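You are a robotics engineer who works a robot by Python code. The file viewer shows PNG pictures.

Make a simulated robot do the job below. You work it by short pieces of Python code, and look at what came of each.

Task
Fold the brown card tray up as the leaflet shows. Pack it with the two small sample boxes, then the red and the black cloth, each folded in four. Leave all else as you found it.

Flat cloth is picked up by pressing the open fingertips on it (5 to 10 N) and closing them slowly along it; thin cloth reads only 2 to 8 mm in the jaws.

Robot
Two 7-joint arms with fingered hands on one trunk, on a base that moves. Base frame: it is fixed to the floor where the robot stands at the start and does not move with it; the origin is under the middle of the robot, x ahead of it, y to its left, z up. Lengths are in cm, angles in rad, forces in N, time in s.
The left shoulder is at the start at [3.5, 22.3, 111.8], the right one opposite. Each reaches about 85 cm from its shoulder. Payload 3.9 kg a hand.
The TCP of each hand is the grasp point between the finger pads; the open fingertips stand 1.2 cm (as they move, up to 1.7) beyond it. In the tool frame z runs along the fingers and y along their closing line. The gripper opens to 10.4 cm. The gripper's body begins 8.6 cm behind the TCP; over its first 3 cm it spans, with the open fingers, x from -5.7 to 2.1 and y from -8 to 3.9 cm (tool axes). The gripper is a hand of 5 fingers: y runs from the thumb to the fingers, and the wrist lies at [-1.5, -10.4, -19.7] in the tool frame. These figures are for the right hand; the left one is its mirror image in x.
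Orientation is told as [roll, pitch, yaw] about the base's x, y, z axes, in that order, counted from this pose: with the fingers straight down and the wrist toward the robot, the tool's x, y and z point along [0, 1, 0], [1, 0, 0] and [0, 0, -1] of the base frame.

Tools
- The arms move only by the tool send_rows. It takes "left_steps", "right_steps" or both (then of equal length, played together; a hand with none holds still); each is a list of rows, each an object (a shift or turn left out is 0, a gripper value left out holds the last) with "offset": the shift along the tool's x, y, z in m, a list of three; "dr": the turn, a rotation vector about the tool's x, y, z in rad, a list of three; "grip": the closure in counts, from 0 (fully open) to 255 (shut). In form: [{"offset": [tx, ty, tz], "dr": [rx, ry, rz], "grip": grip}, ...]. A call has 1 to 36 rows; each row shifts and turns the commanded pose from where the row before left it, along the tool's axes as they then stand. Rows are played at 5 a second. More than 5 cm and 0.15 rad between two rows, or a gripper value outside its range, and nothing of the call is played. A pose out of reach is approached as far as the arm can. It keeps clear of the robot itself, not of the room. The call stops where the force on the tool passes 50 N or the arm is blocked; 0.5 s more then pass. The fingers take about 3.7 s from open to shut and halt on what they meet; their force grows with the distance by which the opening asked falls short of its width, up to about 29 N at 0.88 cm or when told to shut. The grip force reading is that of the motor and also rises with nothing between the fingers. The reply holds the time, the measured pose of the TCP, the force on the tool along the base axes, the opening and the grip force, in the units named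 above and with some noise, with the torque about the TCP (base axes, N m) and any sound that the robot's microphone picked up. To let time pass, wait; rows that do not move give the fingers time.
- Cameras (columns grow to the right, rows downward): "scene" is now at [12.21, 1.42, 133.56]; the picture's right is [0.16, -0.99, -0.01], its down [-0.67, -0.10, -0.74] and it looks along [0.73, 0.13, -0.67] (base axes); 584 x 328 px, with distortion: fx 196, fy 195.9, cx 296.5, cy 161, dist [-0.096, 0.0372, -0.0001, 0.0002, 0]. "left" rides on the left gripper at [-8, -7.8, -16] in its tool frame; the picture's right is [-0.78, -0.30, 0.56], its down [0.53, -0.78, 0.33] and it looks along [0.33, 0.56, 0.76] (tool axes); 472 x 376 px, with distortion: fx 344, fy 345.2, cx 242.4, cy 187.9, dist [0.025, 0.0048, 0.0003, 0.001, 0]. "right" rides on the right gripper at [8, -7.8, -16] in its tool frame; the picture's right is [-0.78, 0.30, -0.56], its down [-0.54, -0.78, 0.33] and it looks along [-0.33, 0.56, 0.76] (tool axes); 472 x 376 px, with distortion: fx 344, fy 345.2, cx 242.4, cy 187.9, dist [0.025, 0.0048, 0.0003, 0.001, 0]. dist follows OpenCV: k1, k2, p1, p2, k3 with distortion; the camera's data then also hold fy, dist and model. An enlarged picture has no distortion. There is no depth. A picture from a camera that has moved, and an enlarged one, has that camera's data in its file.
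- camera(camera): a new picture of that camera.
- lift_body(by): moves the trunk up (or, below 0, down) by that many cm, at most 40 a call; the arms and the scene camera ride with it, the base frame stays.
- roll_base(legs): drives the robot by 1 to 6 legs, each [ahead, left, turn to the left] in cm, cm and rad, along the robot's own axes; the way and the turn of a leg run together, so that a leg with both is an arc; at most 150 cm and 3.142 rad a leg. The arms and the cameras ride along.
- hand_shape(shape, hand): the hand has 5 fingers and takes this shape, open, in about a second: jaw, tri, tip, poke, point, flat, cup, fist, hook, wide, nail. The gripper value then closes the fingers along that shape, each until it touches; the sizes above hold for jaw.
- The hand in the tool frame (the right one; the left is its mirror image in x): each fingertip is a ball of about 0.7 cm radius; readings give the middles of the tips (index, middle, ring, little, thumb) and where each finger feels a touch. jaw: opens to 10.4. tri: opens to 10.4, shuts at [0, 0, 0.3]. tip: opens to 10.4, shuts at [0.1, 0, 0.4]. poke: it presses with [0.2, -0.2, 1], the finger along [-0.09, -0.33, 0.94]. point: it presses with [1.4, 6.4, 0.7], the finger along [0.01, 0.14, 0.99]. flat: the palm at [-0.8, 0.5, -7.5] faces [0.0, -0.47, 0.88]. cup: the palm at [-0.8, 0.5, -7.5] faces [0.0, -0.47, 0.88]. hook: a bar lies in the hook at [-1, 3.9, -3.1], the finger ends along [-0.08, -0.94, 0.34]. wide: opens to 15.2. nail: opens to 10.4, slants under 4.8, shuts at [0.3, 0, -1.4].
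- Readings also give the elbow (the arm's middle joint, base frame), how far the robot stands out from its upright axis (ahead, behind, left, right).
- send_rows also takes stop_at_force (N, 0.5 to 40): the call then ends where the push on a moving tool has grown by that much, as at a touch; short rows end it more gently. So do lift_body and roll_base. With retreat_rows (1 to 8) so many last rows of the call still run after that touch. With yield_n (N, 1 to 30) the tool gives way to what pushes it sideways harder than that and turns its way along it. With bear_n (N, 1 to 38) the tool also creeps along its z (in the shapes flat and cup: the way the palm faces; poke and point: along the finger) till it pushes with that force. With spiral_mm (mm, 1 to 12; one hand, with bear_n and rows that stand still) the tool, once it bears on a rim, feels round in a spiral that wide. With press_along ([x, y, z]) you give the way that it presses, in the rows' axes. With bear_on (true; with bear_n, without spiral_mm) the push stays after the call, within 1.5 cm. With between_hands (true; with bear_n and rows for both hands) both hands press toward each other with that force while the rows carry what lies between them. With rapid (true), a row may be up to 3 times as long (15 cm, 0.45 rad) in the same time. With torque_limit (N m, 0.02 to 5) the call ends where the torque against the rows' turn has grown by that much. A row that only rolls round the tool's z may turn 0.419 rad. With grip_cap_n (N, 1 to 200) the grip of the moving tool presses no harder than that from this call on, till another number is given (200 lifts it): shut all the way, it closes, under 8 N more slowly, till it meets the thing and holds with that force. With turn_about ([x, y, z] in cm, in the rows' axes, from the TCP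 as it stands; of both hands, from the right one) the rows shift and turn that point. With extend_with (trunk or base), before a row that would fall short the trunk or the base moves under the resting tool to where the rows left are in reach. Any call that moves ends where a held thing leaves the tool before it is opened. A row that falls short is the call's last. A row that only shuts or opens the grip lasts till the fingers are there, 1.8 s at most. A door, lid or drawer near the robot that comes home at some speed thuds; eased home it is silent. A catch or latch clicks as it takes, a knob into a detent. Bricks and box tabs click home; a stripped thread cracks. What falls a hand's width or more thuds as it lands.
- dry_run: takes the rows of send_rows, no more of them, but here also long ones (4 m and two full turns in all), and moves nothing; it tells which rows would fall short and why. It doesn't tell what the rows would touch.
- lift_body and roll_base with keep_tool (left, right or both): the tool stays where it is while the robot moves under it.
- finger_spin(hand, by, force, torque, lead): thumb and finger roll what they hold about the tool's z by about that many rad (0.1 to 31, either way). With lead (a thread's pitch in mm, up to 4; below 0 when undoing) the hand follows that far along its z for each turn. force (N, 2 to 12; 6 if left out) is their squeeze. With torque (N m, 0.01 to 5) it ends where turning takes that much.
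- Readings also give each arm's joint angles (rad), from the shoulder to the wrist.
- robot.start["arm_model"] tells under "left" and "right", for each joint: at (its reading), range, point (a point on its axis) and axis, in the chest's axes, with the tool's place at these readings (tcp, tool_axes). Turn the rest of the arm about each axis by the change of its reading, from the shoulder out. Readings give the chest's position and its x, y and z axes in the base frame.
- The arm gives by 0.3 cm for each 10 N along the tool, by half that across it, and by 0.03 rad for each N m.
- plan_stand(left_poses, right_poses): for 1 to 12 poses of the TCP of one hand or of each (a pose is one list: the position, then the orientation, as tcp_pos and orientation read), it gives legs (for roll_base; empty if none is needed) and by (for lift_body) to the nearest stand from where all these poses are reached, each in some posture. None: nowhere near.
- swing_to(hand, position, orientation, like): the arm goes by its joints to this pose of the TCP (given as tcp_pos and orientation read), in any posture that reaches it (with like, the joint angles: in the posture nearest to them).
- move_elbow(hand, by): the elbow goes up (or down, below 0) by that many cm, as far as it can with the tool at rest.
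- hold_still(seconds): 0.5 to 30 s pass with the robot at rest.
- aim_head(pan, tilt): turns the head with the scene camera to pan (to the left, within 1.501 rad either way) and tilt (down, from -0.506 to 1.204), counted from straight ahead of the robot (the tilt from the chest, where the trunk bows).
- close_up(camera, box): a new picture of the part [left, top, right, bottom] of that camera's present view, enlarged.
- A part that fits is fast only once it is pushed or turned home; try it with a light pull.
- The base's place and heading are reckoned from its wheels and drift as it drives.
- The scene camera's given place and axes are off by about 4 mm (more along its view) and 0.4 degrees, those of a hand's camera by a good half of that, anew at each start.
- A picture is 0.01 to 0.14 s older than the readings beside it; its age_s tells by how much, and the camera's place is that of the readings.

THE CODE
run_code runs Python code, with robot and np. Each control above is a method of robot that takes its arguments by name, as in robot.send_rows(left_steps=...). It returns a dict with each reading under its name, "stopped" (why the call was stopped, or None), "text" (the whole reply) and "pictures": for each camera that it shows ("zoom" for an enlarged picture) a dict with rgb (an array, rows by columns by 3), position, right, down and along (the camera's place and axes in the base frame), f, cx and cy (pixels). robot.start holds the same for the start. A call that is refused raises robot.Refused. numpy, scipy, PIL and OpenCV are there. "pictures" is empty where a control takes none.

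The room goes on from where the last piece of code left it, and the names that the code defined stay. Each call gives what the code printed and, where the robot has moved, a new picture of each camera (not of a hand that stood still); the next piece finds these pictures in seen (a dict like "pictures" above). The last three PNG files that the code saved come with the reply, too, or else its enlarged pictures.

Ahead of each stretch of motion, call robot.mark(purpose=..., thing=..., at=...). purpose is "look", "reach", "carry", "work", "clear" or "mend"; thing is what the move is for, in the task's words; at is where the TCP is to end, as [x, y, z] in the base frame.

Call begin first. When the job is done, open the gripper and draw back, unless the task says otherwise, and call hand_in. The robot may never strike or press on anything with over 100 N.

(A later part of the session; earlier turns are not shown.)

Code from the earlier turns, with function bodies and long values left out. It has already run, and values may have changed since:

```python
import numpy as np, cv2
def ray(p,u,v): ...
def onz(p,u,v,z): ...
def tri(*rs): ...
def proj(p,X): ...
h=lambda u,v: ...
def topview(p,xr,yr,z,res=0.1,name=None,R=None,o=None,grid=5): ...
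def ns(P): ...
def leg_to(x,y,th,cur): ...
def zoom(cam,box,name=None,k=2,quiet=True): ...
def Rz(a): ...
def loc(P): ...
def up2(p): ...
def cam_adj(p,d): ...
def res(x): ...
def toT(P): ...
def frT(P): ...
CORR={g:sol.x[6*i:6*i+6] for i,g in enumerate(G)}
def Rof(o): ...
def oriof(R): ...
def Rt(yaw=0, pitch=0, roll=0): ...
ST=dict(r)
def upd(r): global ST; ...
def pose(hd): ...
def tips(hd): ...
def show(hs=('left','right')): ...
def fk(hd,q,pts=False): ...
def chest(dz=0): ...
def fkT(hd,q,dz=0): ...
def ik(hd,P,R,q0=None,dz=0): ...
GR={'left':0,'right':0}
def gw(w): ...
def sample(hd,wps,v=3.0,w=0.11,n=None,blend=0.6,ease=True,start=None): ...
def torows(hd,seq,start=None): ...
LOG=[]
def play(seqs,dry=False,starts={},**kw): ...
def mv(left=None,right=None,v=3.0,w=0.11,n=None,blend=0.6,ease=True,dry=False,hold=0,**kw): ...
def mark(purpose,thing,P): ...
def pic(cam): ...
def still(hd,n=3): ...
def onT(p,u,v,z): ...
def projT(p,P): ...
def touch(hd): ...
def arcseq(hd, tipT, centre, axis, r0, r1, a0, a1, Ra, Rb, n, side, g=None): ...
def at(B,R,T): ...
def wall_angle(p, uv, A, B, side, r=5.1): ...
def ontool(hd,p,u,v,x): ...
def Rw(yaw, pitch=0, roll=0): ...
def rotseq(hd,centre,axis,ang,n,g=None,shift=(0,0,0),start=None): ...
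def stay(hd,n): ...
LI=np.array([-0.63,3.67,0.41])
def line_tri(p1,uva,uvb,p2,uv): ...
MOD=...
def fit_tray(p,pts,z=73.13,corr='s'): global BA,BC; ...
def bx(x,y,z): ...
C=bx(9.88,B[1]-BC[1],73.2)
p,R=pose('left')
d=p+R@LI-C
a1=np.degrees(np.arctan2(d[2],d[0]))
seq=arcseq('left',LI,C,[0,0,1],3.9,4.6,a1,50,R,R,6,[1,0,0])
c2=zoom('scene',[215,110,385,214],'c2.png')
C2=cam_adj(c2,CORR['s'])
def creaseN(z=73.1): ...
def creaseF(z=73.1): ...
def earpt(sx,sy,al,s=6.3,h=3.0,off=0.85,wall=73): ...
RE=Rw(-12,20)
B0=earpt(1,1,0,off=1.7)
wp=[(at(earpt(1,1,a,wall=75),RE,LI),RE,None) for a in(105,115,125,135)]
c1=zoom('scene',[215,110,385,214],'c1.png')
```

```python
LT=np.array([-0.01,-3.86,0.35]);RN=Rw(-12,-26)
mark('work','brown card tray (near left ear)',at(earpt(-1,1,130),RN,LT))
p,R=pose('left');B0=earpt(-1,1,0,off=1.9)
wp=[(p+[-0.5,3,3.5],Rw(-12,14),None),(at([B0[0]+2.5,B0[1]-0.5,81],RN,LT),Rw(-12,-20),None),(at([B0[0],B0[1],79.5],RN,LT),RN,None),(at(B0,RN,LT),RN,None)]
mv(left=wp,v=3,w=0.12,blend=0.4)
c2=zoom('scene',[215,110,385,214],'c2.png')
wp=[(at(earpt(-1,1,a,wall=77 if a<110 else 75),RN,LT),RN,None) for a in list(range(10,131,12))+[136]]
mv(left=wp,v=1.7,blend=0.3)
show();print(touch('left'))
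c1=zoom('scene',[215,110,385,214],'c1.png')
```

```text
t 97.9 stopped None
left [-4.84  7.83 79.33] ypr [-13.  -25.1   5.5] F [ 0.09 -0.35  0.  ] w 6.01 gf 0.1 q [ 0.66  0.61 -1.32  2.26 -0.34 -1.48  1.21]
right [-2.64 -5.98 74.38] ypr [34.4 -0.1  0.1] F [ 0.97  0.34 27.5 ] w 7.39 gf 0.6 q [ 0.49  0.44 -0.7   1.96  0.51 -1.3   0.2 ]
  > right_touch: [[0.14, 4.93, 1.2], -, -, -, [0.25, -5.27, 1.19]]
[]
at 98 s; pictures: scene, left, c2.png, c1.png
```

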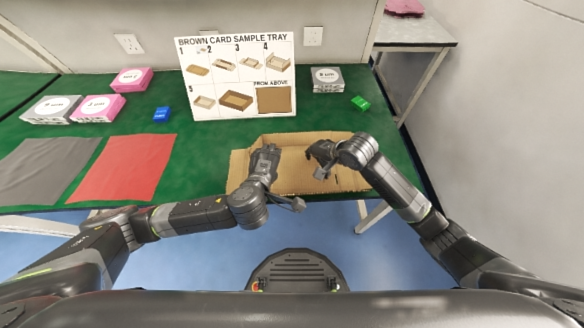

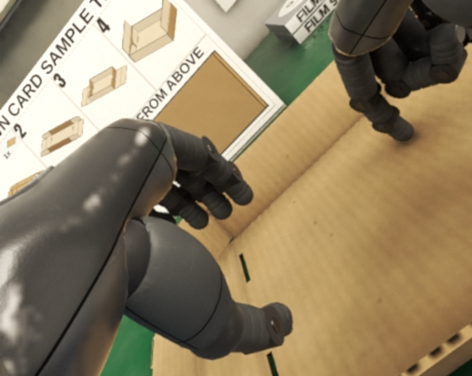

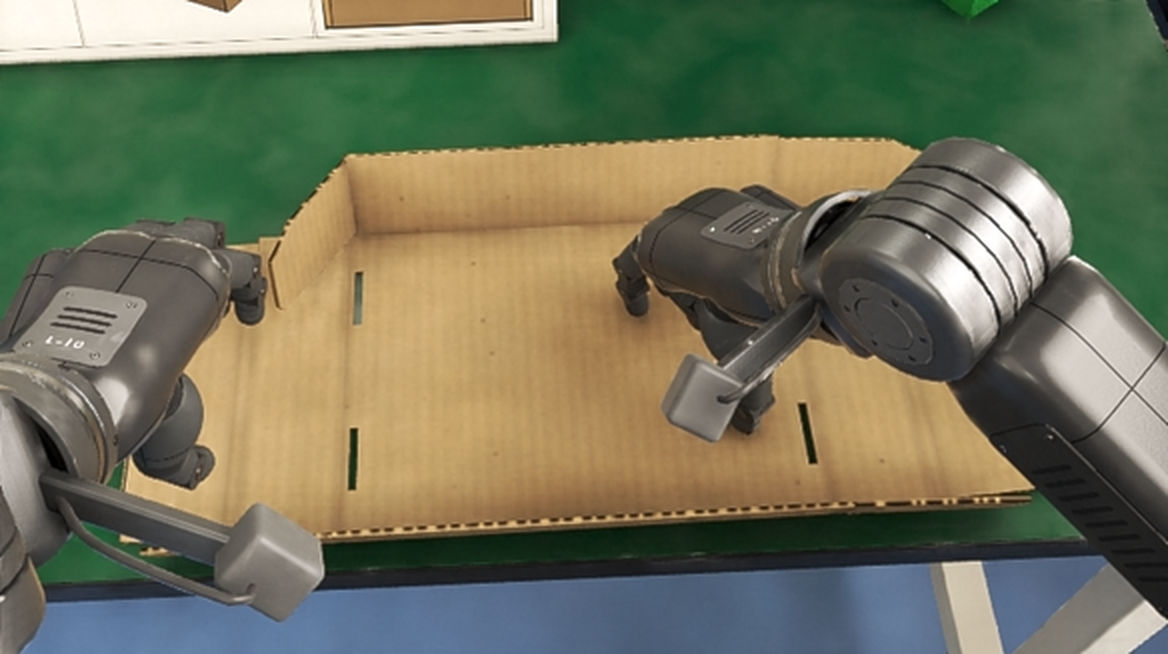

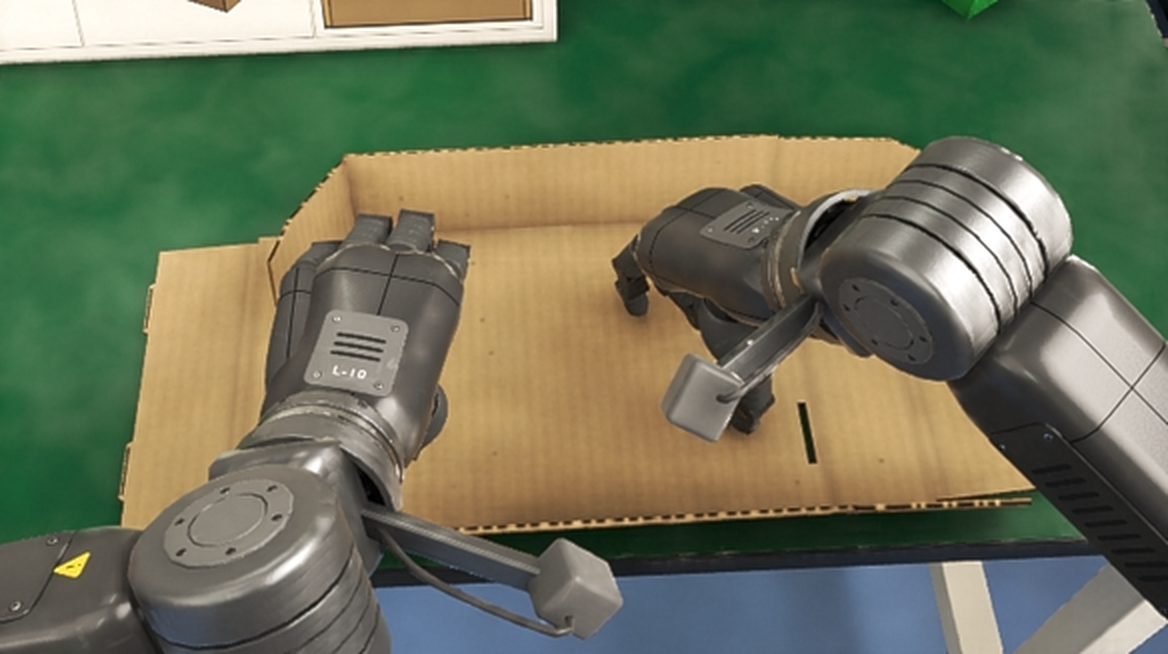

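```python
print(LOG[-2]);print(B0,tips('left'))
```

```text
time: 94.9
left_tcp_pos: [106.41, -68.77, 82.86]
left_orientation: [0.058, -0.265, 0.51]
left_force: [0.4, 0.5, 0.0]
left_moment: [-0.05, 0.04, -0.03]
left_width: 6.01
left_gripper_force: 0.2
left_shape: jaw
left_fingertips: [[-0.62, 3.75, 0.34], [1.12, 3.64, 0.42], [2.68, 3.75, 0.0], [4.33, 4.08, -1.2], [-0.05, -3.67, 0.27]]
left_joint angles: [0.728, 0.977, -1.189, 2.512, 0.077, -1.419, 1.211]
left_elbow: [69.1, -57.6, 96.5]
left hand out of reach, approached as far as the arm can: row 8 (row 8: joint 4 at its end (1 is at the shoulder); short by 2.0 cm and 0.105 rad)
right_tcp_pos: [125.75, -82.35, 74.38]
right_orientation: [0.0, -0.002, 1.33]
right_force: [0.4, 0.7, 28.0]
right_still pressing with: 28
right_moment: [-0.37, 0.14, -0.04]
right_width: 7.39
right_gripper_force: 0.8
right_shape: nail
right_fingertips: [[-0.11, 4.42, 0.32], [-0.93, -0.37, -4.87], [-2.48, -0.73, -5.8], [-3.64, -0.77, -6.22], [-0.14, -4.69, 0.36]]
right_touch: [[0.16, 4.91, 1.15], -, -, -, [0.22, -5.19, 1.01]]
right_joint angles: [0.489, 0.44, -0.7, 1.957, 0.506, -1.302, 0.199]
right_elbow: [122.71, -121.6, 84.7]
left joints allow a turn about the tool's z of: [5.236, -1.222]
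trunk travel left (down, up): [-23.8, 15.4]
robot x, y, heading: [87.32, -104.87, 0.685]
stands out: [50.0, 40.0, 56.0, 42.0]
chest position: [86.89, -105.48, 112.21]
chest axes: [[0.7701, 0.6324, -0.0843], [-0.6347, 0.7728, -0.0009], [0.0645, 0.0542, 0.9964]]
head pan, tilt: [0.0, 0.92]
[-14.96  18.86  75.51] [[-1.5   6.45 80.56]
 [-1.24  8.18 80.59]
 [-1.04  9.69 81.15]
 [-0.96 11.24 82.52]
 [-7.97  8.53 77.53]]
at 98 s; pictures: none, as the robot has not moved
```

```python
C2=cam_adj(c2,CORR['s'])
for al in(50,55,60,65,70):
    print(al,projT(C2,[earpt(1,1,al,9.25,3.35,0),earpt(1,1,al,9.25,0.9,0),earpt(1,1,al,6.7,4.45,0),earpt(1,1,al,0,5.05,0)]).round(0).tolist())
for al in(125,135,145,155):
    print(al,projT(C2,[earpt(1,1,al,9.25,3.35,0),earpt(1,1,al,9.25,0.9,0)]).round(0).tolist())
def chk(hd,wps,dz=0):
    q=np.array(ST[hd+'_joint angles'])
    for wp in wps:
        q,e=ik(hd,np.array(wp[0],float),wp[1],q,dz);print(np.round(wp[0],1),q,round(e,2))
for dz in(0,8):
    chk('left',[(at([-14.9,18.8,79.5],RN,LT),RN),(at(B0,RN,LT),RN)],dz)
    Rx_=Rw(-45,-20);chk('left',[(at([-14.9,18.8,79.5],Rx_,LT),Rx_),(at(B0,Rx_,LT),Rx_)],dz)
```

```text
50 [[225.0, 264.0], [234.0, 299.0], [256.0, 225.0], [342.0, 160.0]]
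55 [[235.0, 269.0], [244.0, 305.0], [264.0, 228.0], [342.0, 160.0]]
60 [[247.0, 274.0], [255.0, 309.0], [273.0, 231.0], [342.0, 160.0]]
65 [[259.0, 277.0], [268.0, 313.0], [282.0, 234.0], [342.0, 160.0]]
70 [[273.0, 280.0], [281.0, 316.0], [291.0, 236.0], [342.0, 160.0]]
125 [[434.0, 260.0], [438.0, 295.0]]
135 [[458.0, 247.0], [461.0, 282.0]]
145 [[477.0, 232.0], [480.0, 267.0]]
155 [[491.0, 217.0], [493.0, 252.0]]
[-11.7  18.   81.5] [ 0.71  1.03 -1.56  2.49 -0.48 -1.39  1.47] 2.3
[-11.7  18.1  77.5] [ 0.66  1.03 -1.6   2.46 -0.55 -1.37  1.51] 0.02
[-12.4  16.1  80.8] [ 0.93  1.18 -1.55  2.49  0.02 -0.89  0.91] 1.37
[-12.5  16.1  76.8] [ 0.83  1.15 -1.58  2.45 -0.14 -0.89  0.97] 0.02
[-11.7  18.   81.5] [ 0.44  0.99 -1.43  2.34 -0.64 -1.26  1.5 ] 0.0
[-11.7  18.1  77.5] [ 0.41  0.95 -1.46  2.21 -0.72 -1.2   1.58] 0.0
[-12.4  16.1  80.8] [ 0.67  1.1  -1.51  2.34 -0.24 -0.83  0.99] 0.0
[-12.5  16.1  76.8] [ 0.6   1.06 -1.51  2.22 -0.36 -0.77  1.05] 0.0
at 98 s; pictures: none, as the robot has not moved
```

```python
mark('mend','brown card tray (near left ear)',at(B0,RN,LT))
upd(robot.lift_body(by=9,keep_tool='both'))
show()
wp=[(at([-10.5,14,80.3],RN,LT),RN,None),(at([B0[0],B0[1],79.8],RN,LT),RN,None),(at(B0,RN,LT),RN,None)]
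mv(left=wp,v=3,blend=0.35,dry=True)
```

```text
t 99.8 stopped None
left [-4.9   7.79 79.25] ypr [-13.  -25.    5.5] F [ 0.57 -0.11  0.  ] w 6.01 gf 0.2 q [ 0.53  0.59 -1.4   1.96 -0.48 -1.24  1.39]
right [-2.53 -5.97 74.39] ypr [34.5 -0.2  0.1] F [-0.14 -0.01 27.6 ] w 7.44 gf 0.6 q [ 0.38  0.4  -0.76  1.66  0.48 -1.01  0.11]
  > right_touch: [[0.34, 4.85, 1.2], -, -, -, [0.37, -5.29, 0.9]]
every row is in reach
left fingertips at the last pose, as now bent (base frame): [[106.3, -69.2, 78.7], [105.5, -67.7, 78.9], [104.5, -66.5, 79.4], [103.5, -65.3, 80.7], [100.1, -71.8, 75.7]]
at 100 s; pictures: scene
```

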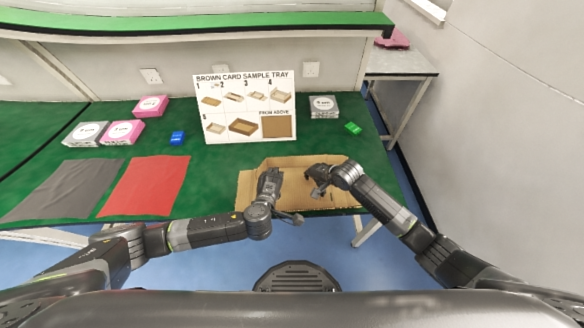

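```python
class Short(Exception): pass
def play(seqs,dry=False,starts={},check=True,**kw):
    a={hd+'_steps':torows(hd,s,starts.get(hd)) for hd,s in seqs.items()}
    N=len(list(a.values())[0])
    for i in range(0,N,36):
        ch={k:v[i:i+36] for k,v in a.items()}
        if dry or check:
            tx=robot.dry_run(**ch)['text']
            if dry: print(tx);return
            if 'every row is in reach' not in tx: print(tx);raise Short()
        r=upd(robot.send_rows(**ch,**kw));LOG.append(r['text'])
        for hd in seqs: GR[hd]=ch[hd+'_steps'][-1]['grip']
        if 'out of reach' in r['text']: print(r['text']);raise Short()
        if r['stopped']:
            if 'stop_at_force' not in kw: print(r['text']);raise Short()
            break
    return r
mark('work','brown card tray (near left ear)',at(earpt(-1,1,135),RN,LT))
wp+=[(at(earpt(-1,1,a,wall=77 if a<110 else 75),RN,LT),RN,None) for a in list(range(10,131,12))+[140]]
mv(left=wp,v=2.0,blend=0.3)
show();print(touch('left'))
c1=zoom('scene',[225,140,375,225],'c1.png')
```

```text
t 104.1 stopped None
left [-5.04  7.66 79.37] ypr [-13.4 -25.7   6.1] F [0.42 0.02 0.2 ] w 5.81 gf 0.1 q [ 0.54  0.58 -1.42  1.97 -0.49 -1.26  1.4 ]
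right [-2.54 -5.96 74.38] ypr [34.5 -0.2  0.1] F [-0.2  -0.22 26.6 ] w 7.44 gf 0.7 q [ 0.38  0.4  -0.76  1.66  0.47 -1.01  0.11]
  > left_touch: [-, -, -, -, [-0.64, -4.96, -2.13]]
  > right_touch: [[0.34, 4.66, 1.05], -, -, -, [0.31, -5.26, 0.97]]
[(4, [-10.46, 8.06, 79.07])]
at 104 s; pictures: scene, c1.png
```

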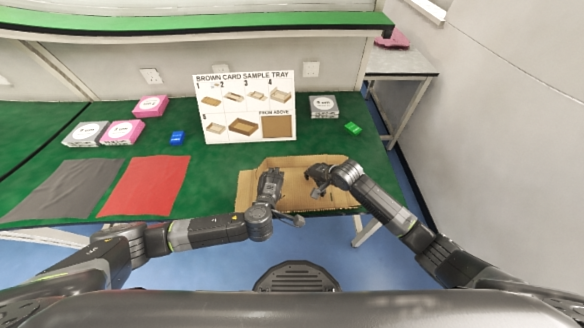

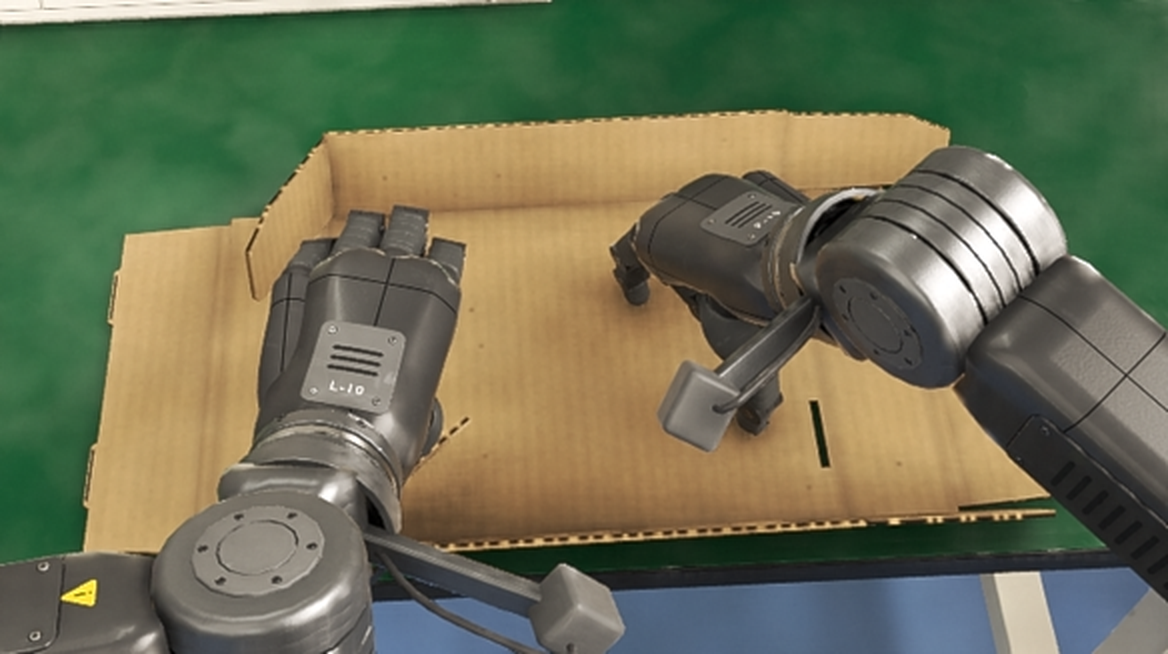

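```python
HL=bx(0,7,75.2)
mark('reach','brown card tray (hold the base down)',HL-[0,0,0.8])
p,R=pose('left');pr,Rr=pose('right')
mv(left=[(p+[1.5,1.2,3.2],Rw(-15,-16),None),(HL+[0,0,5],Rt(-20),None),(HL,Rt(-20),None)],right=[(pr+[0,0,4],None,None),([3,-13,84],Rw(20,10),None)],v=3,blend=0.4)
mv(left=[(HL-[0,0,1.5],None,None)],v=0.4,ease=False,stop_at_force=10)
upd(robot.send_rows(left_steps=still('left',2),bear_n=26,bear_on=True))
upd(robot.hand_shape(shape='jaw',hand='right'));GR['right']=0
show()
c1=zoom('scene',[225,140,375,225],'c1.png')
```

```text
t 110.4 stopped None
left [-2.02  6.93 74.48] ypr [-20.5  -0.3  -0.2] F [-1.    2.64 21.3 ] w 6.07 gf 0.0 q [ 0.73  0.54 -1.34  1.71  0.28 -1.03  1.02]
right [  2.68 -13.22  82.42] ypr [20.4  9.8  3.2] F [0.35 0.09 0.3 ] w 9.46 gf 0.1 q [ 0.6   0.42 -0.63  1.61  0.62 -1.38  0.23]
  > left_touch: [[-1.0, 3.94, 1.25], [1.06, 3.59, 1.17], -, -, [-0.25, -4.41, 1.07]]
at 111 s; pictures: scene, right, left, c1.png
```

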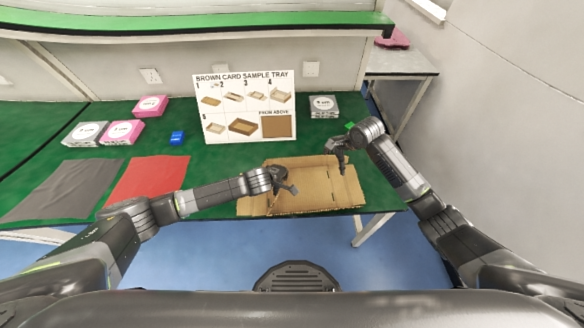

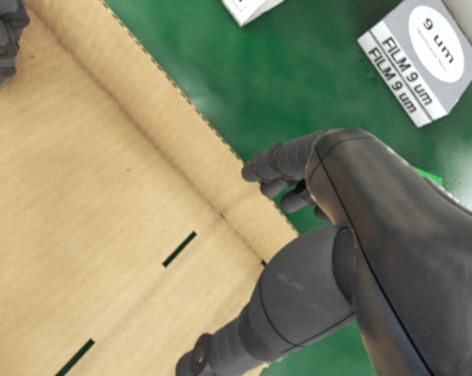

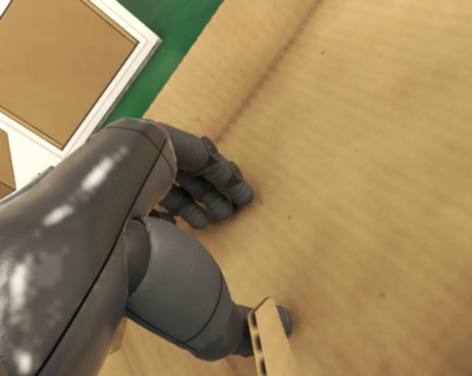

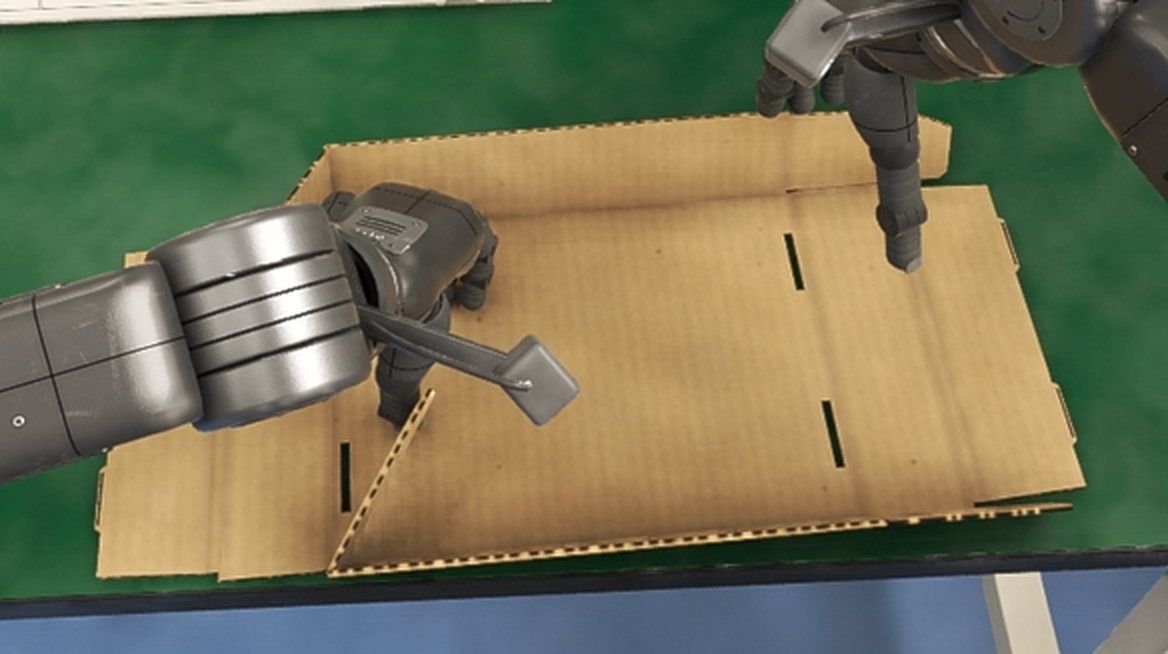

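```python
for L_ in LOG[-2:]:print([l for l in L_.split('\n') if 'tcp' in l or 'reach' in l])
fit_tray(c1,dict(sNL1=(345,443),sNL2=(345,511),sFR1=(788,234),sFR2=(800,289),sNR1=(826,401),sNR2=(841,466),nFR=(787,191)))
print([onT(seen['right'],*uv,73.3).round(2) for uv in[(195,233),(165,265),(92,340)]],[bx(*MOD[k],73.3).round(2) for k in['sFR1','sFR2','sNR1']])
print(ST['right_fingertips'])
```

```text
['left_tcp_pos: [117.4, -72.31, 75.14]', 'right_tcp_pos: [134.66, -84.1, 82.36]']
['left_tcp_pos: [117.45, -72.27, 74.56]', 'right_tcp_pos: [134.66, -84.12, 82.34]']
tray [-2.62 -0.43] 2.87 res 0.08
[array([  4.68, -12.23,  73.3 ]), array([  1.25, -12.44,  73.3 ]), array([ -5.44, -12.7 ,  73.3 ])] [array([  4.93, -12.29,  73.3 ]), array([  1.32, -12.47,  73.3 ]), array([ -5.33, -12.81,  73.3 ])]
[[0.64, 5.83, 0.36], [-1.08, 5.49, 0.38], [-2.81, 5.21, 0.18], [-4.35, 4.9, -1.48], [0.07, -5.85, 0.2]]
at 111 s; pictures: none, as the robot has not moved
```

```python
RI=np.array([0.63,3.67,0.41]);RTh=np.array([0,-3.86,0.35])
RE=Rw(16,20);RN=Rw(18,-26)
mark('work','brown card tray (far right ear)',at(earpt(1,-1,138),RE,RI))
B0=earpt(1,-1,0,off=1.9,wall=74)
wp=[(at([B0[0],B0[1],80.3],RE,RI),RE,gw(6.5)),(at(B0,RE,RI),RE,gw(6))]+[(at(earpt(1,-1,a,wall=77),RE,RI),RE,None) for a in list(range(10,131,12))+[139]]
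mv(right=wp,v=2.0,blend=0.3)
show();print(touch('right'))
c1=zoom('scene',[225,140,375,225],'c1.png')
mark('work','brown card tray (near right ear)',at(earpt(-1,-1,138),RN,RTh))
B0=earpt(-1,-1,0,off=1.9,wall=72)
wp=[(at(earpt(1,-1,100,wall=77)+[0,0,1],RE,RI),RE,None),(at(earpt(1,-1,70,wall=77)+[0,0,4],RE,RI),Rw(16,14),None),(at([B0[0]+2.5,B0[1],81],RN,RTh),Rw(18,-20),None),(at([B0[0],B0[1],79.5],RN,RTh),RN,None),(at(B0,RN,RTh),RN,None)]
mv(right=wp,v=3,w=0.12,blend=0.35)
show();c2=zoom('scene',[225,140,375,225],'c2.png')
```

```text
t 116.2 stopped None
left [-2.04  6.89 74.49] ypr [-20.2  -0.5  -0.2] F [-2.33  2.35 25.6 ] w 5.83 gf 0.1 q [ 0.73  0.54 -1.34  1.71  0.27 -1.03  1.02]
right [  0.83 -10.29  78.67] ypr [17.2 19.   5.8] F [ 0.36 -0.05  0.6 ] w 6.03 gf 0.1 q [ 0.61  0.32 -0.67  1.48  0.59 -1.45  0.31]
  > left_touch: [-, [0.93, 3.57, 1.18], -, -, [-0.55, -4.14, 1.1]]
  > right_touch: [-, [-0.78, 6.02, -2.09], -, -, -]
[(1, [7.19, -9.36, 78.6])]
t 119.8 stopped None
left [-1.99  6.74 74.5 ] ypr [-20.1  -0.5  -0.2] F [ 0.27  0.16 24.7 ] w 5.98 gf 0.1 q [ 0.73  0.53 -1.34  1.71  0.27 -1.03  1.02]
right [-11.09 -18.78  77.51] ypr [ 19.6 -24.4  -8.7] F [ 0.02 -0.42  0.6 ] w 6.05 gf 0.1 q [-0.35  0.59 -0.35  2.09 -0.18 -0.52  0.49]
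  > left_touch: [-, [0.93, 3.66, 1.25], -, -, [-0.47, -4.28, 1.08]]
at 120 s; pictures: scene, right, c1.png, c2.png
```

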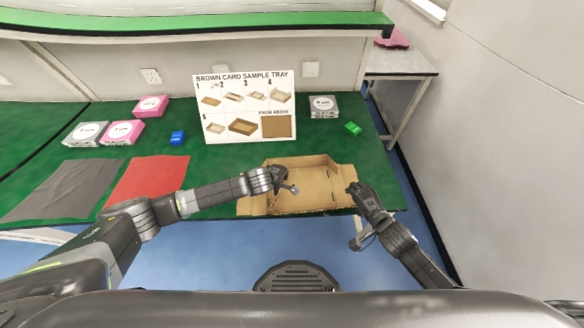

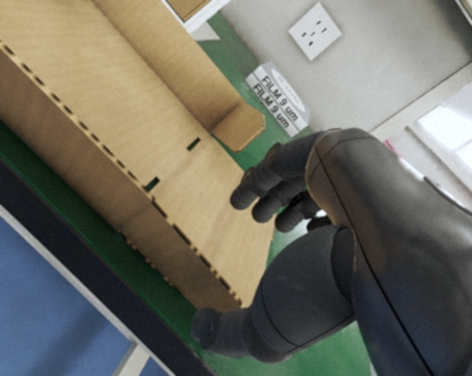

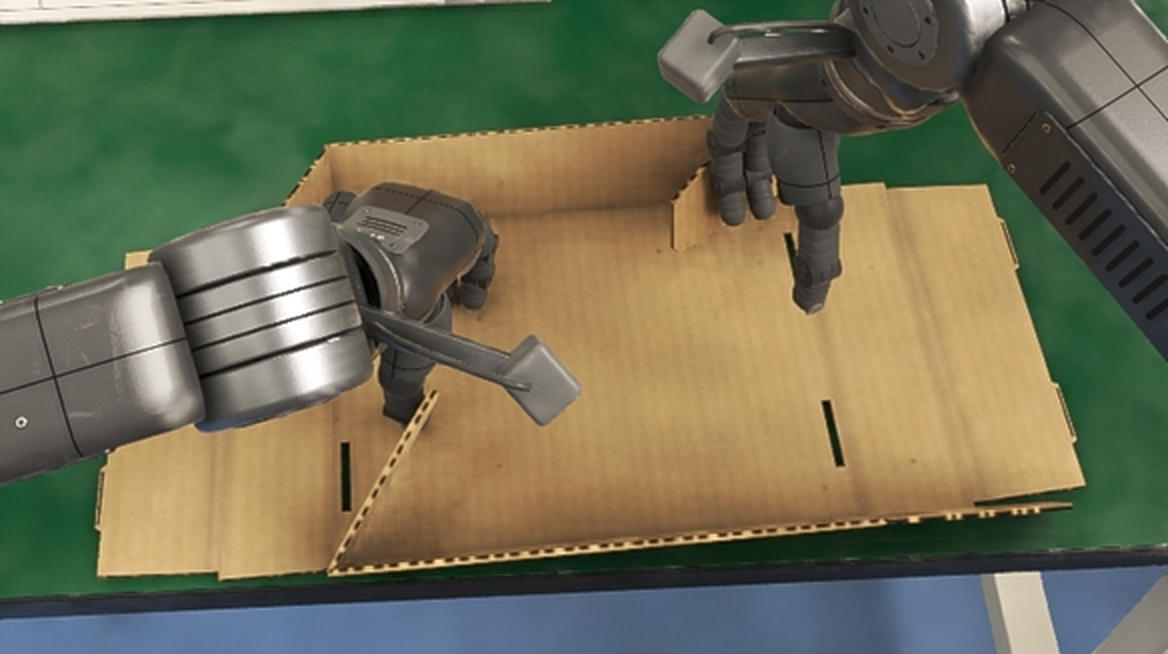

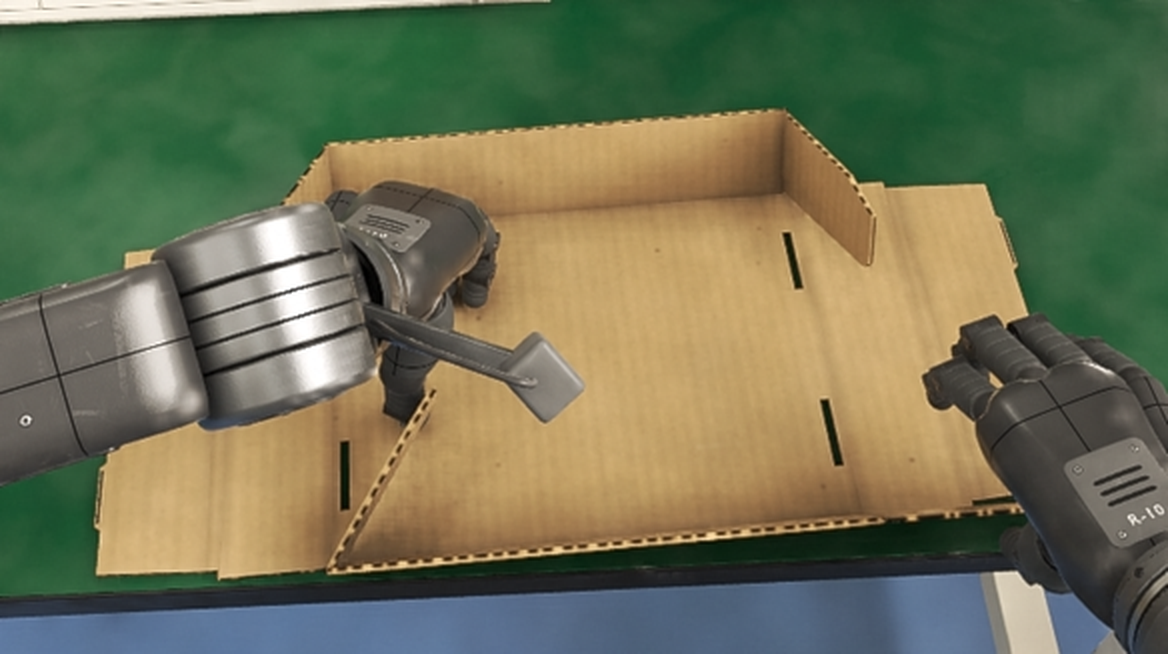

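```python
wp=[(at(earpt(-1,-1,a,wall=76 if a<110 else 74),RN,RTh),RN,None) for a in list(range(10,131,12))+[139]]
mv(right=wp,v=2.0,blend=0.3)
show();print(touch('right'))
RF=Rw(25,-35)
mark('reach','brown card tray (right end wall)',at([-19,-21.5,76],RF,RTh))
wp=[(at(earpt(-1,-1,a,wall=74),RN,RTh),RN,None) for a in(115,90,65)]+[(at([-13,-21.5,77],RN,RTh),RN,None),(at([-19,-22,76],RF,RTh),RF,None)]
mv(right=wp,v=3,blend=0.4)
show();c2=zoom('scene',[225,140,375,225],'c2.png')
```

```text
t 122.7 stopped None
left [-1.96  6.75 74.49] ypr [-19.9  -0.5  -0.3] F [ 0.   0.  26.3] w 5.98 gf 0.0 q [ 0.73  0.53 -1.34  1.7   0.27 -1.03  1.02]
right [-5.18 -7.9  79.3 ] ypr [ 20.2 -24.5  -8.7] F [ 0.37 -0.33  0.9 ] w 5.96 gf 0.0 q [-0.07  0.33 -0.56  1.99 -0.28 -0.75  0.42]
  > left_touch: [-, [1.01, 3.55, 1.22], -, -, [-0.38, -4.16, 1.19]]
  > right_touch: [-, -, -, -, [0.76, -4.87, -2.02]]
[(4, [-10.43, -8.7, 78.99])]
t 125.8 stopped None
left [-1.98  6.75 74.49] ypr [-19.9  -0.5  -0.2] F [ 0.13  0.29 26.5 ] w 6.01 gf 0.1 q [ 0.73  0.53 -1.34  1.7   0.27 -1.03  1.02]
right [-16.41 -20.38  78.22] ypr [ 29.4 -31.7 -16.3] F [ 0.1  -0.49  0.6 ] w 6.05 gf 0.1 q [-0.64  0.56 -0.17  2.11 -0.38 -0.15  0.48]
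  > left_touch: [-, [0.99, 3.7, 1.19], -, -, [-0.48, -4.18, 1.13]]
at 126 s; pictures: scene, right, c2.png
```

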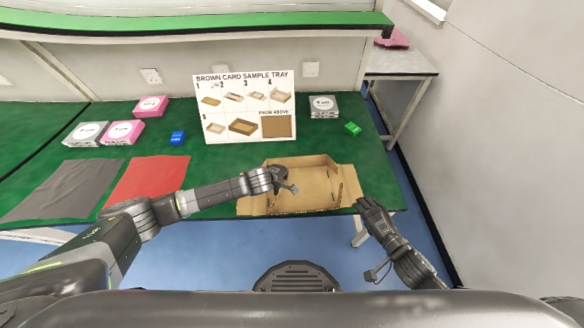

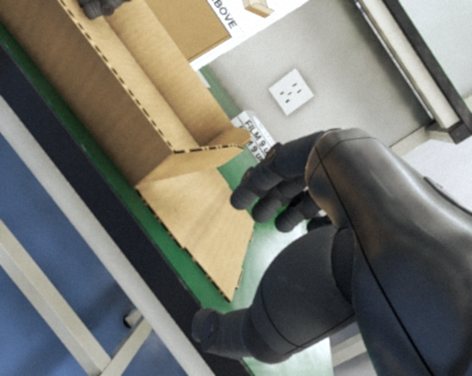

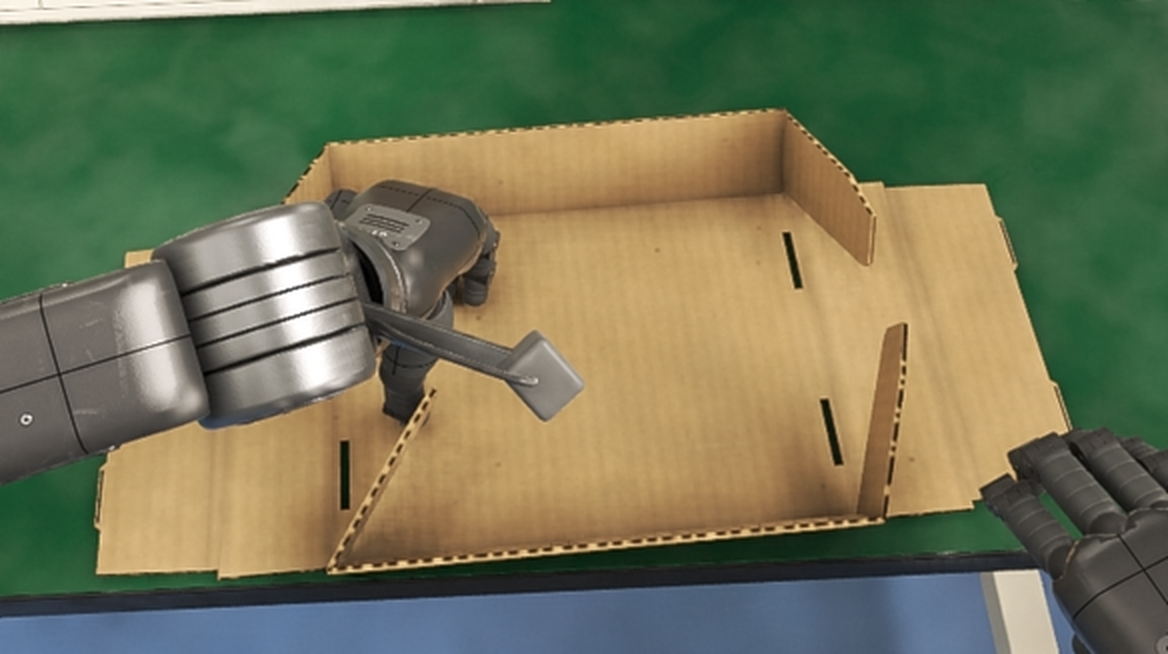

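```python
p,R=pose('left')
mark('work','brown card tray (slide it to the bench edge)',p+[-4.2,0,0])
upd(robot.send_rows(left_steps=still('left',2),bear_n=11,bear_on=True))
p,R=pose('left')
mv(left=[(p+[-4.2,0,0],Rz(np.radians(-3))@R,None)],v=0.9,bear_n=11,bear_on=True)
upd(robot.send_rows(left_steps=still('left',2),bear_n=26,bear_on=True))
show();c2=zoom('scene',[225,145,375,230],'c2.png')
```

```text
t 129.7 stopped None
left [-6.05  6.87 74.49] ypr [-23.2   0.   -0.3] F [ 4.33  1.09 25.2 ] w 6.07 gf 0.1 q [ 0.67  0.58 -1.35  1.83  0.23 -1.06  1.02]
right [-16.33 -20.34  78.17] ypr [ 29.4 -31.7 -16.2] F [-0.06 -0.22  0.5 ] w 6.05 gf 0.0 q [-0.64  0.56 -0.17  2.11 -0.38 -0.15  0.48]
  > left_touch: [[-0.98, 3.97, 1.15], [0.99, 3.64, 1.17], -, -, [-0.27, -4.06, 1.3]]
at 130 s; pictures: scene, left, c2.png
```

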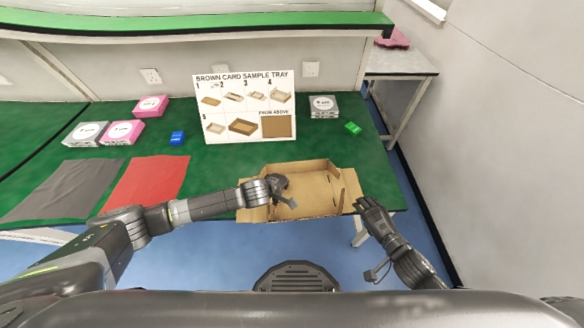

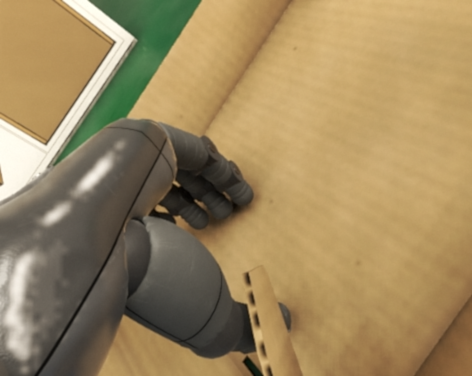

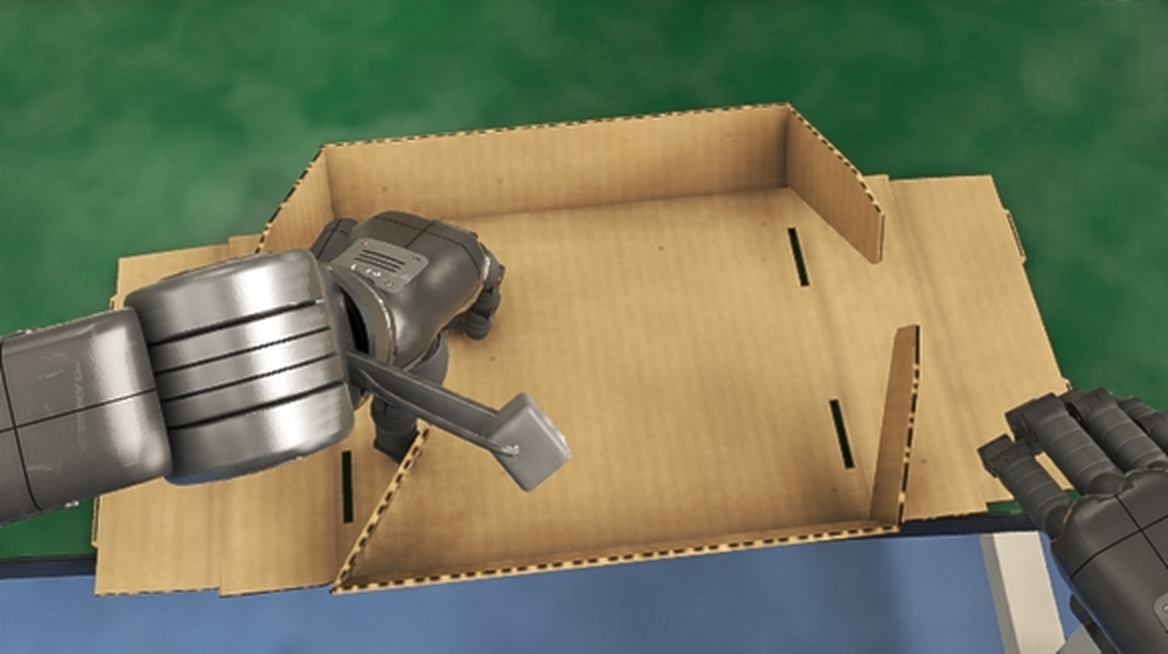

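```python
fit_tray(c2,dict(sNL1=(346,451),sNL2=(348,522),sFR1=(792,228),sFR2=(805,285),sNR1=(834,400),sNR2=(850,467),nFR=(790,187)))
C2=cam_adj(c2,CORR['s'])
print('edge',onT(C2,20,559,72.87),onT(C2,1010,516,72.87),onT(C2,1000,533,70.5))
print(bx(-9.1,21.5,73.3),bx(-9.1,-21.5,73.3),tips('right'))
```

```text
tray [-5.07 -0.53] 3.77 res 0.24
edge [-13.83  26.7   72.87] [-13.84 -20.54  72.87] [-13.79 -20.64  70.5 ]
[-15.56  20.32  73.3 ] [-12.73 -22.58  73.3 ] [[-13.57 -18.23  79.65]
 [-13.01 -19.75  80.  ]
 [-12.63 -21.23  80.78]
 [-12.69 -22.62  82.34]
 [-18.97 -21.88  75.88]]
at 130 s; pictures: none, as the robot has not moved
```

```python
RF=Rw(25,-35)
P=at([-11.0,-20.8,74.6],RF,RI)
mark('work','brown card tray (slide it to the bench edge)',P+[-3.4,0,-0.6])
mv(right=[(P+[0,0,1.5],RF,None),(P,RF,None)],v=2.5,blend=0.4)
upd(robot.send_rows(left_steps=still('left',3),bear_n=5))
mv(right=[(P-[0,0,1.3],None,None)],v=0.3,ease=False,stop_at_force=6)
show();print(touch('right'),tips('right')[4])
```

```text
t 134.3 stopped stopped in row 5 (right hand): the force on the tool changed by as much as was asked; the commanded pose now lies on the row's line, as far along as the tool got
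left [-6.45  6.92 74.52] ypr [-23.2  -0.5  -0.1] F [0.04 0.64 0.6 ] w 5.74 gf 0.0 q [ 0.66  0.59 -1.35  1.85  0.2  -1.07  1.03]
right [-13.69 -22.92  72.43] ypr [ 29.8 -31.7 -16.6] F [-0.81 -0.75  2.7 ] w 6.14 gf 0.0 q [-0.51  0.52 -0.18  1.85 -0.37  0.01  0.47]
  > left_touch: [-, -, -, -, [-0.26, -4.22, 1.1]]
  > right_touch: [[0.89, 3.69, 1.03], -, -, -, -]
  > stopped in row 5 (right hand): the force on the tool changed by as much as was asked; the commanded pose now lies on the row's line, as far along as the tool got
[(0, [-10.68, -20.55, 73.31])] [-16.32 -24.47  70.14]
at 134 s; pictures: scene, right, left
```

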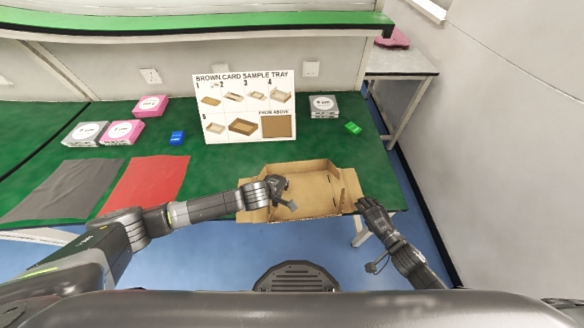

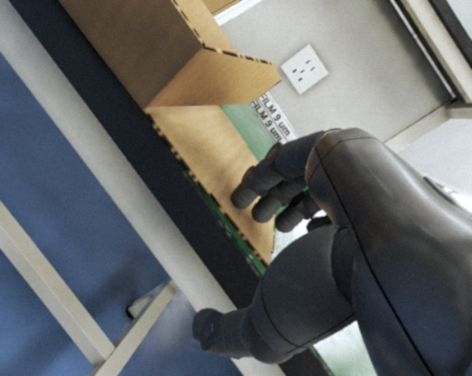

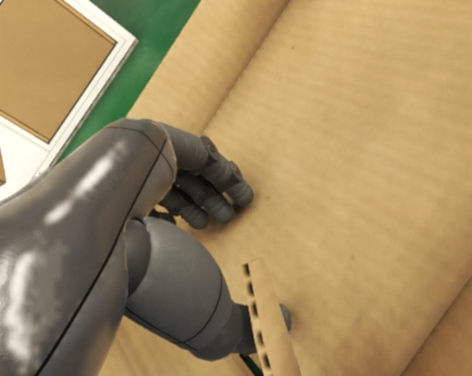

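```python
pl,Rl=pose('left');pr,Rr=pose('right')
mv(left=[(pl+[-1.2,0,0],None,None)],right=[(pr+[-3.5,0,0],None,None)],v=0.6,bear_n=6)
show()
mark('work','brown card tray (hold the base down)',pl+[-1.2,0,0])
upd(robot.send_rows(left_steps=still('left',3),bear_n=26,bear_on=True))
show();print(touch('right'))
c2=zoom('scene',[225,145,375,230],'c2.png')
```

```text
t 136.4 stopped None
left [-7.39  6.96 74.5 ] ypr [-23.2  -0.5  -0.1] F [2.6  0.36 5.1 ] w 5.96 gf 0.0 q [ 0.64  0.6  -1.35  1.87  0.18 -1.08  1.04]
right [-16.1  -22.94  72.1 ] ypr [ 29.8 -32.5 -16.9] F [ 4.65 -2.15 14.2 ] w 6.27 gf 0.1 q [-0.59  0.47 -0.12  1.85 -0.39  0.09  0.44]
  > left_touch: [-, -, -, -, [-0.36, -4.2, 1.06]]
  > right_touch: [[0.88, 4.24, 1.02], [-0.75, 3.81, 1.17], -, -, -]
t 137.6 stopped None
left [-7.2   6.82 74.47] ypr [-23.2  -0.3  -0.3] F [ 1.84  2.65 27.1 ] w 6.16 gf 0.1 q [ 0.64  0.59 -1.34  1.86  0.2  -1.08  1.03]
right [-16.06 -22.86  72.22] ypr [ 29.8 -32.8 -16.9] F [ 6.57 -1.05 15.5 ] w 6.12 gf 0.1 q [-0.59  0.47 -0.12  1.85 -0.39  0.09  0.44]
  > left_touch: [[-1.0, 3.86, 1.17], [0.89, 3.43, 1.19], -, -, [-0.36, -4.49, 1.12]]
  > right_touch: [[0.9, 4.11, 1.17], [-0.76, 3.64, 1.13], -, -, -]
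[(0, [-12.67, -20.32, 73.29]), (1, [-12.48, -22.03, 73.47])]
at 138 s; pictures: scene, right, left, c2.png
```

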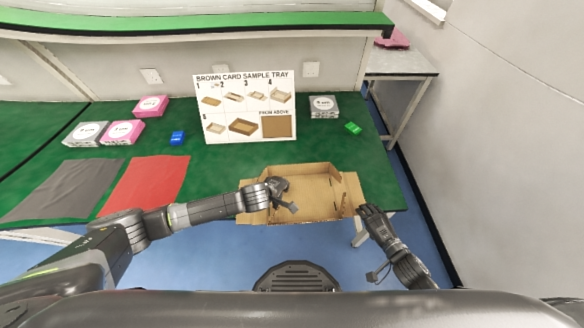

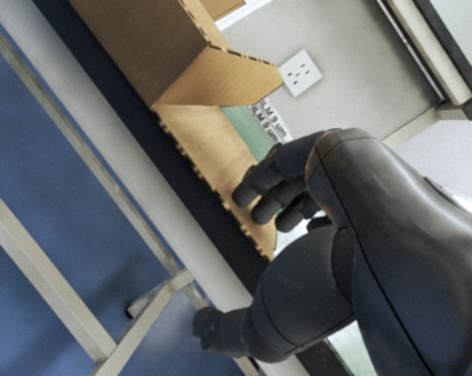

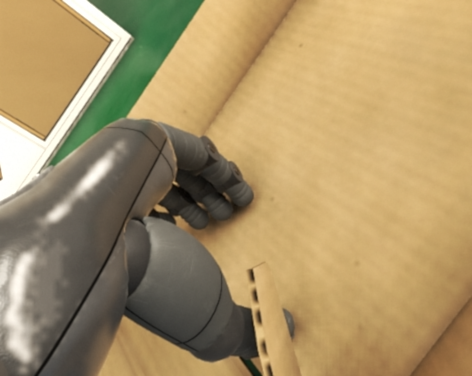

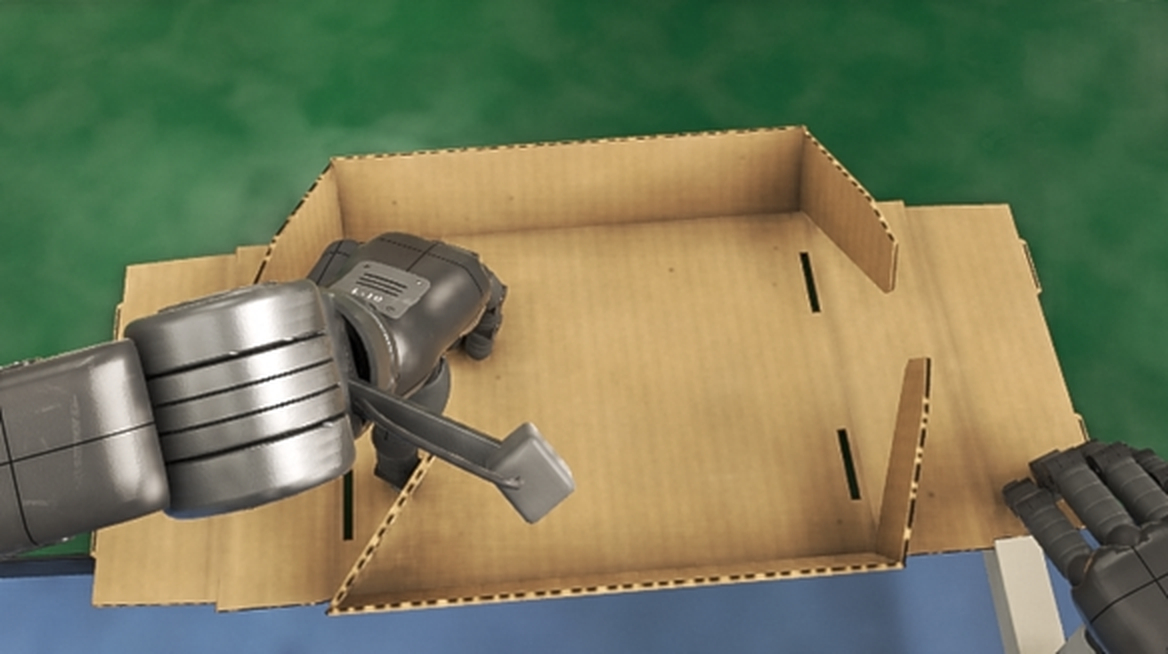

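```python
fit_tray(c2,dict(sNL2=(349,539),sFR1=(804,253),sFR2=(816,311),sNR1=(842,430),sNR2=(857,499),nFR=(801,211)))
print(bx(-9.1,21.5,73.3),bx(-9.1,-21.5,73.3))
need=bx(-9.1,-21.5,73.3)[0]+15.8;print(need)
pr,Rr=pose('right')
mark('work','brown card tray (slide it to the bench edge)',pr+[-need,0,0])
mv(right=[(pr+[-need-0.2,0,0.15],None,None)],v=0.5,ease=False)
show();print(touch('right'))
c2=zoom('scene',[225,145,375,230],'c2.png')
```

```text
tray [-6.34 -0.7 ] 2.21 res 0.23
[-16.26  20.43  73.3 ] [-14.6  -22.53  73.3 ]
1.1978306906161489
t 138.8 stopped None
left [-7.26  6.83 74.49] ypr [-23.2  -0.6  -0.2] F [-1.56  3.81 27.  ] w 6.16 gf 0.1 q [ 0.64  0.59 -1.35  1.86  0.19 -1.08  1.03]
right [-17.55 -22.75  72.4 ] ypr [ 29.8 -32.7 -16.8] F [ 5.91 -0.59 14.3 ] w 5.98 gf 0.1 q [-0.64  0.46 -0.1   1.88 -0.39  0.1   0.43]
  > left_touch: [-, [0.85, 3.58, 1.2], -, -, [-0.37, -4.36, 1.15]]
  > right_touch: [[1.03, 3.93, 1.1], -, -, -, -]
[(0, [-14.38, -20.16, 73.39])]
at 139 s; pictures: scene, right, c2.png
```

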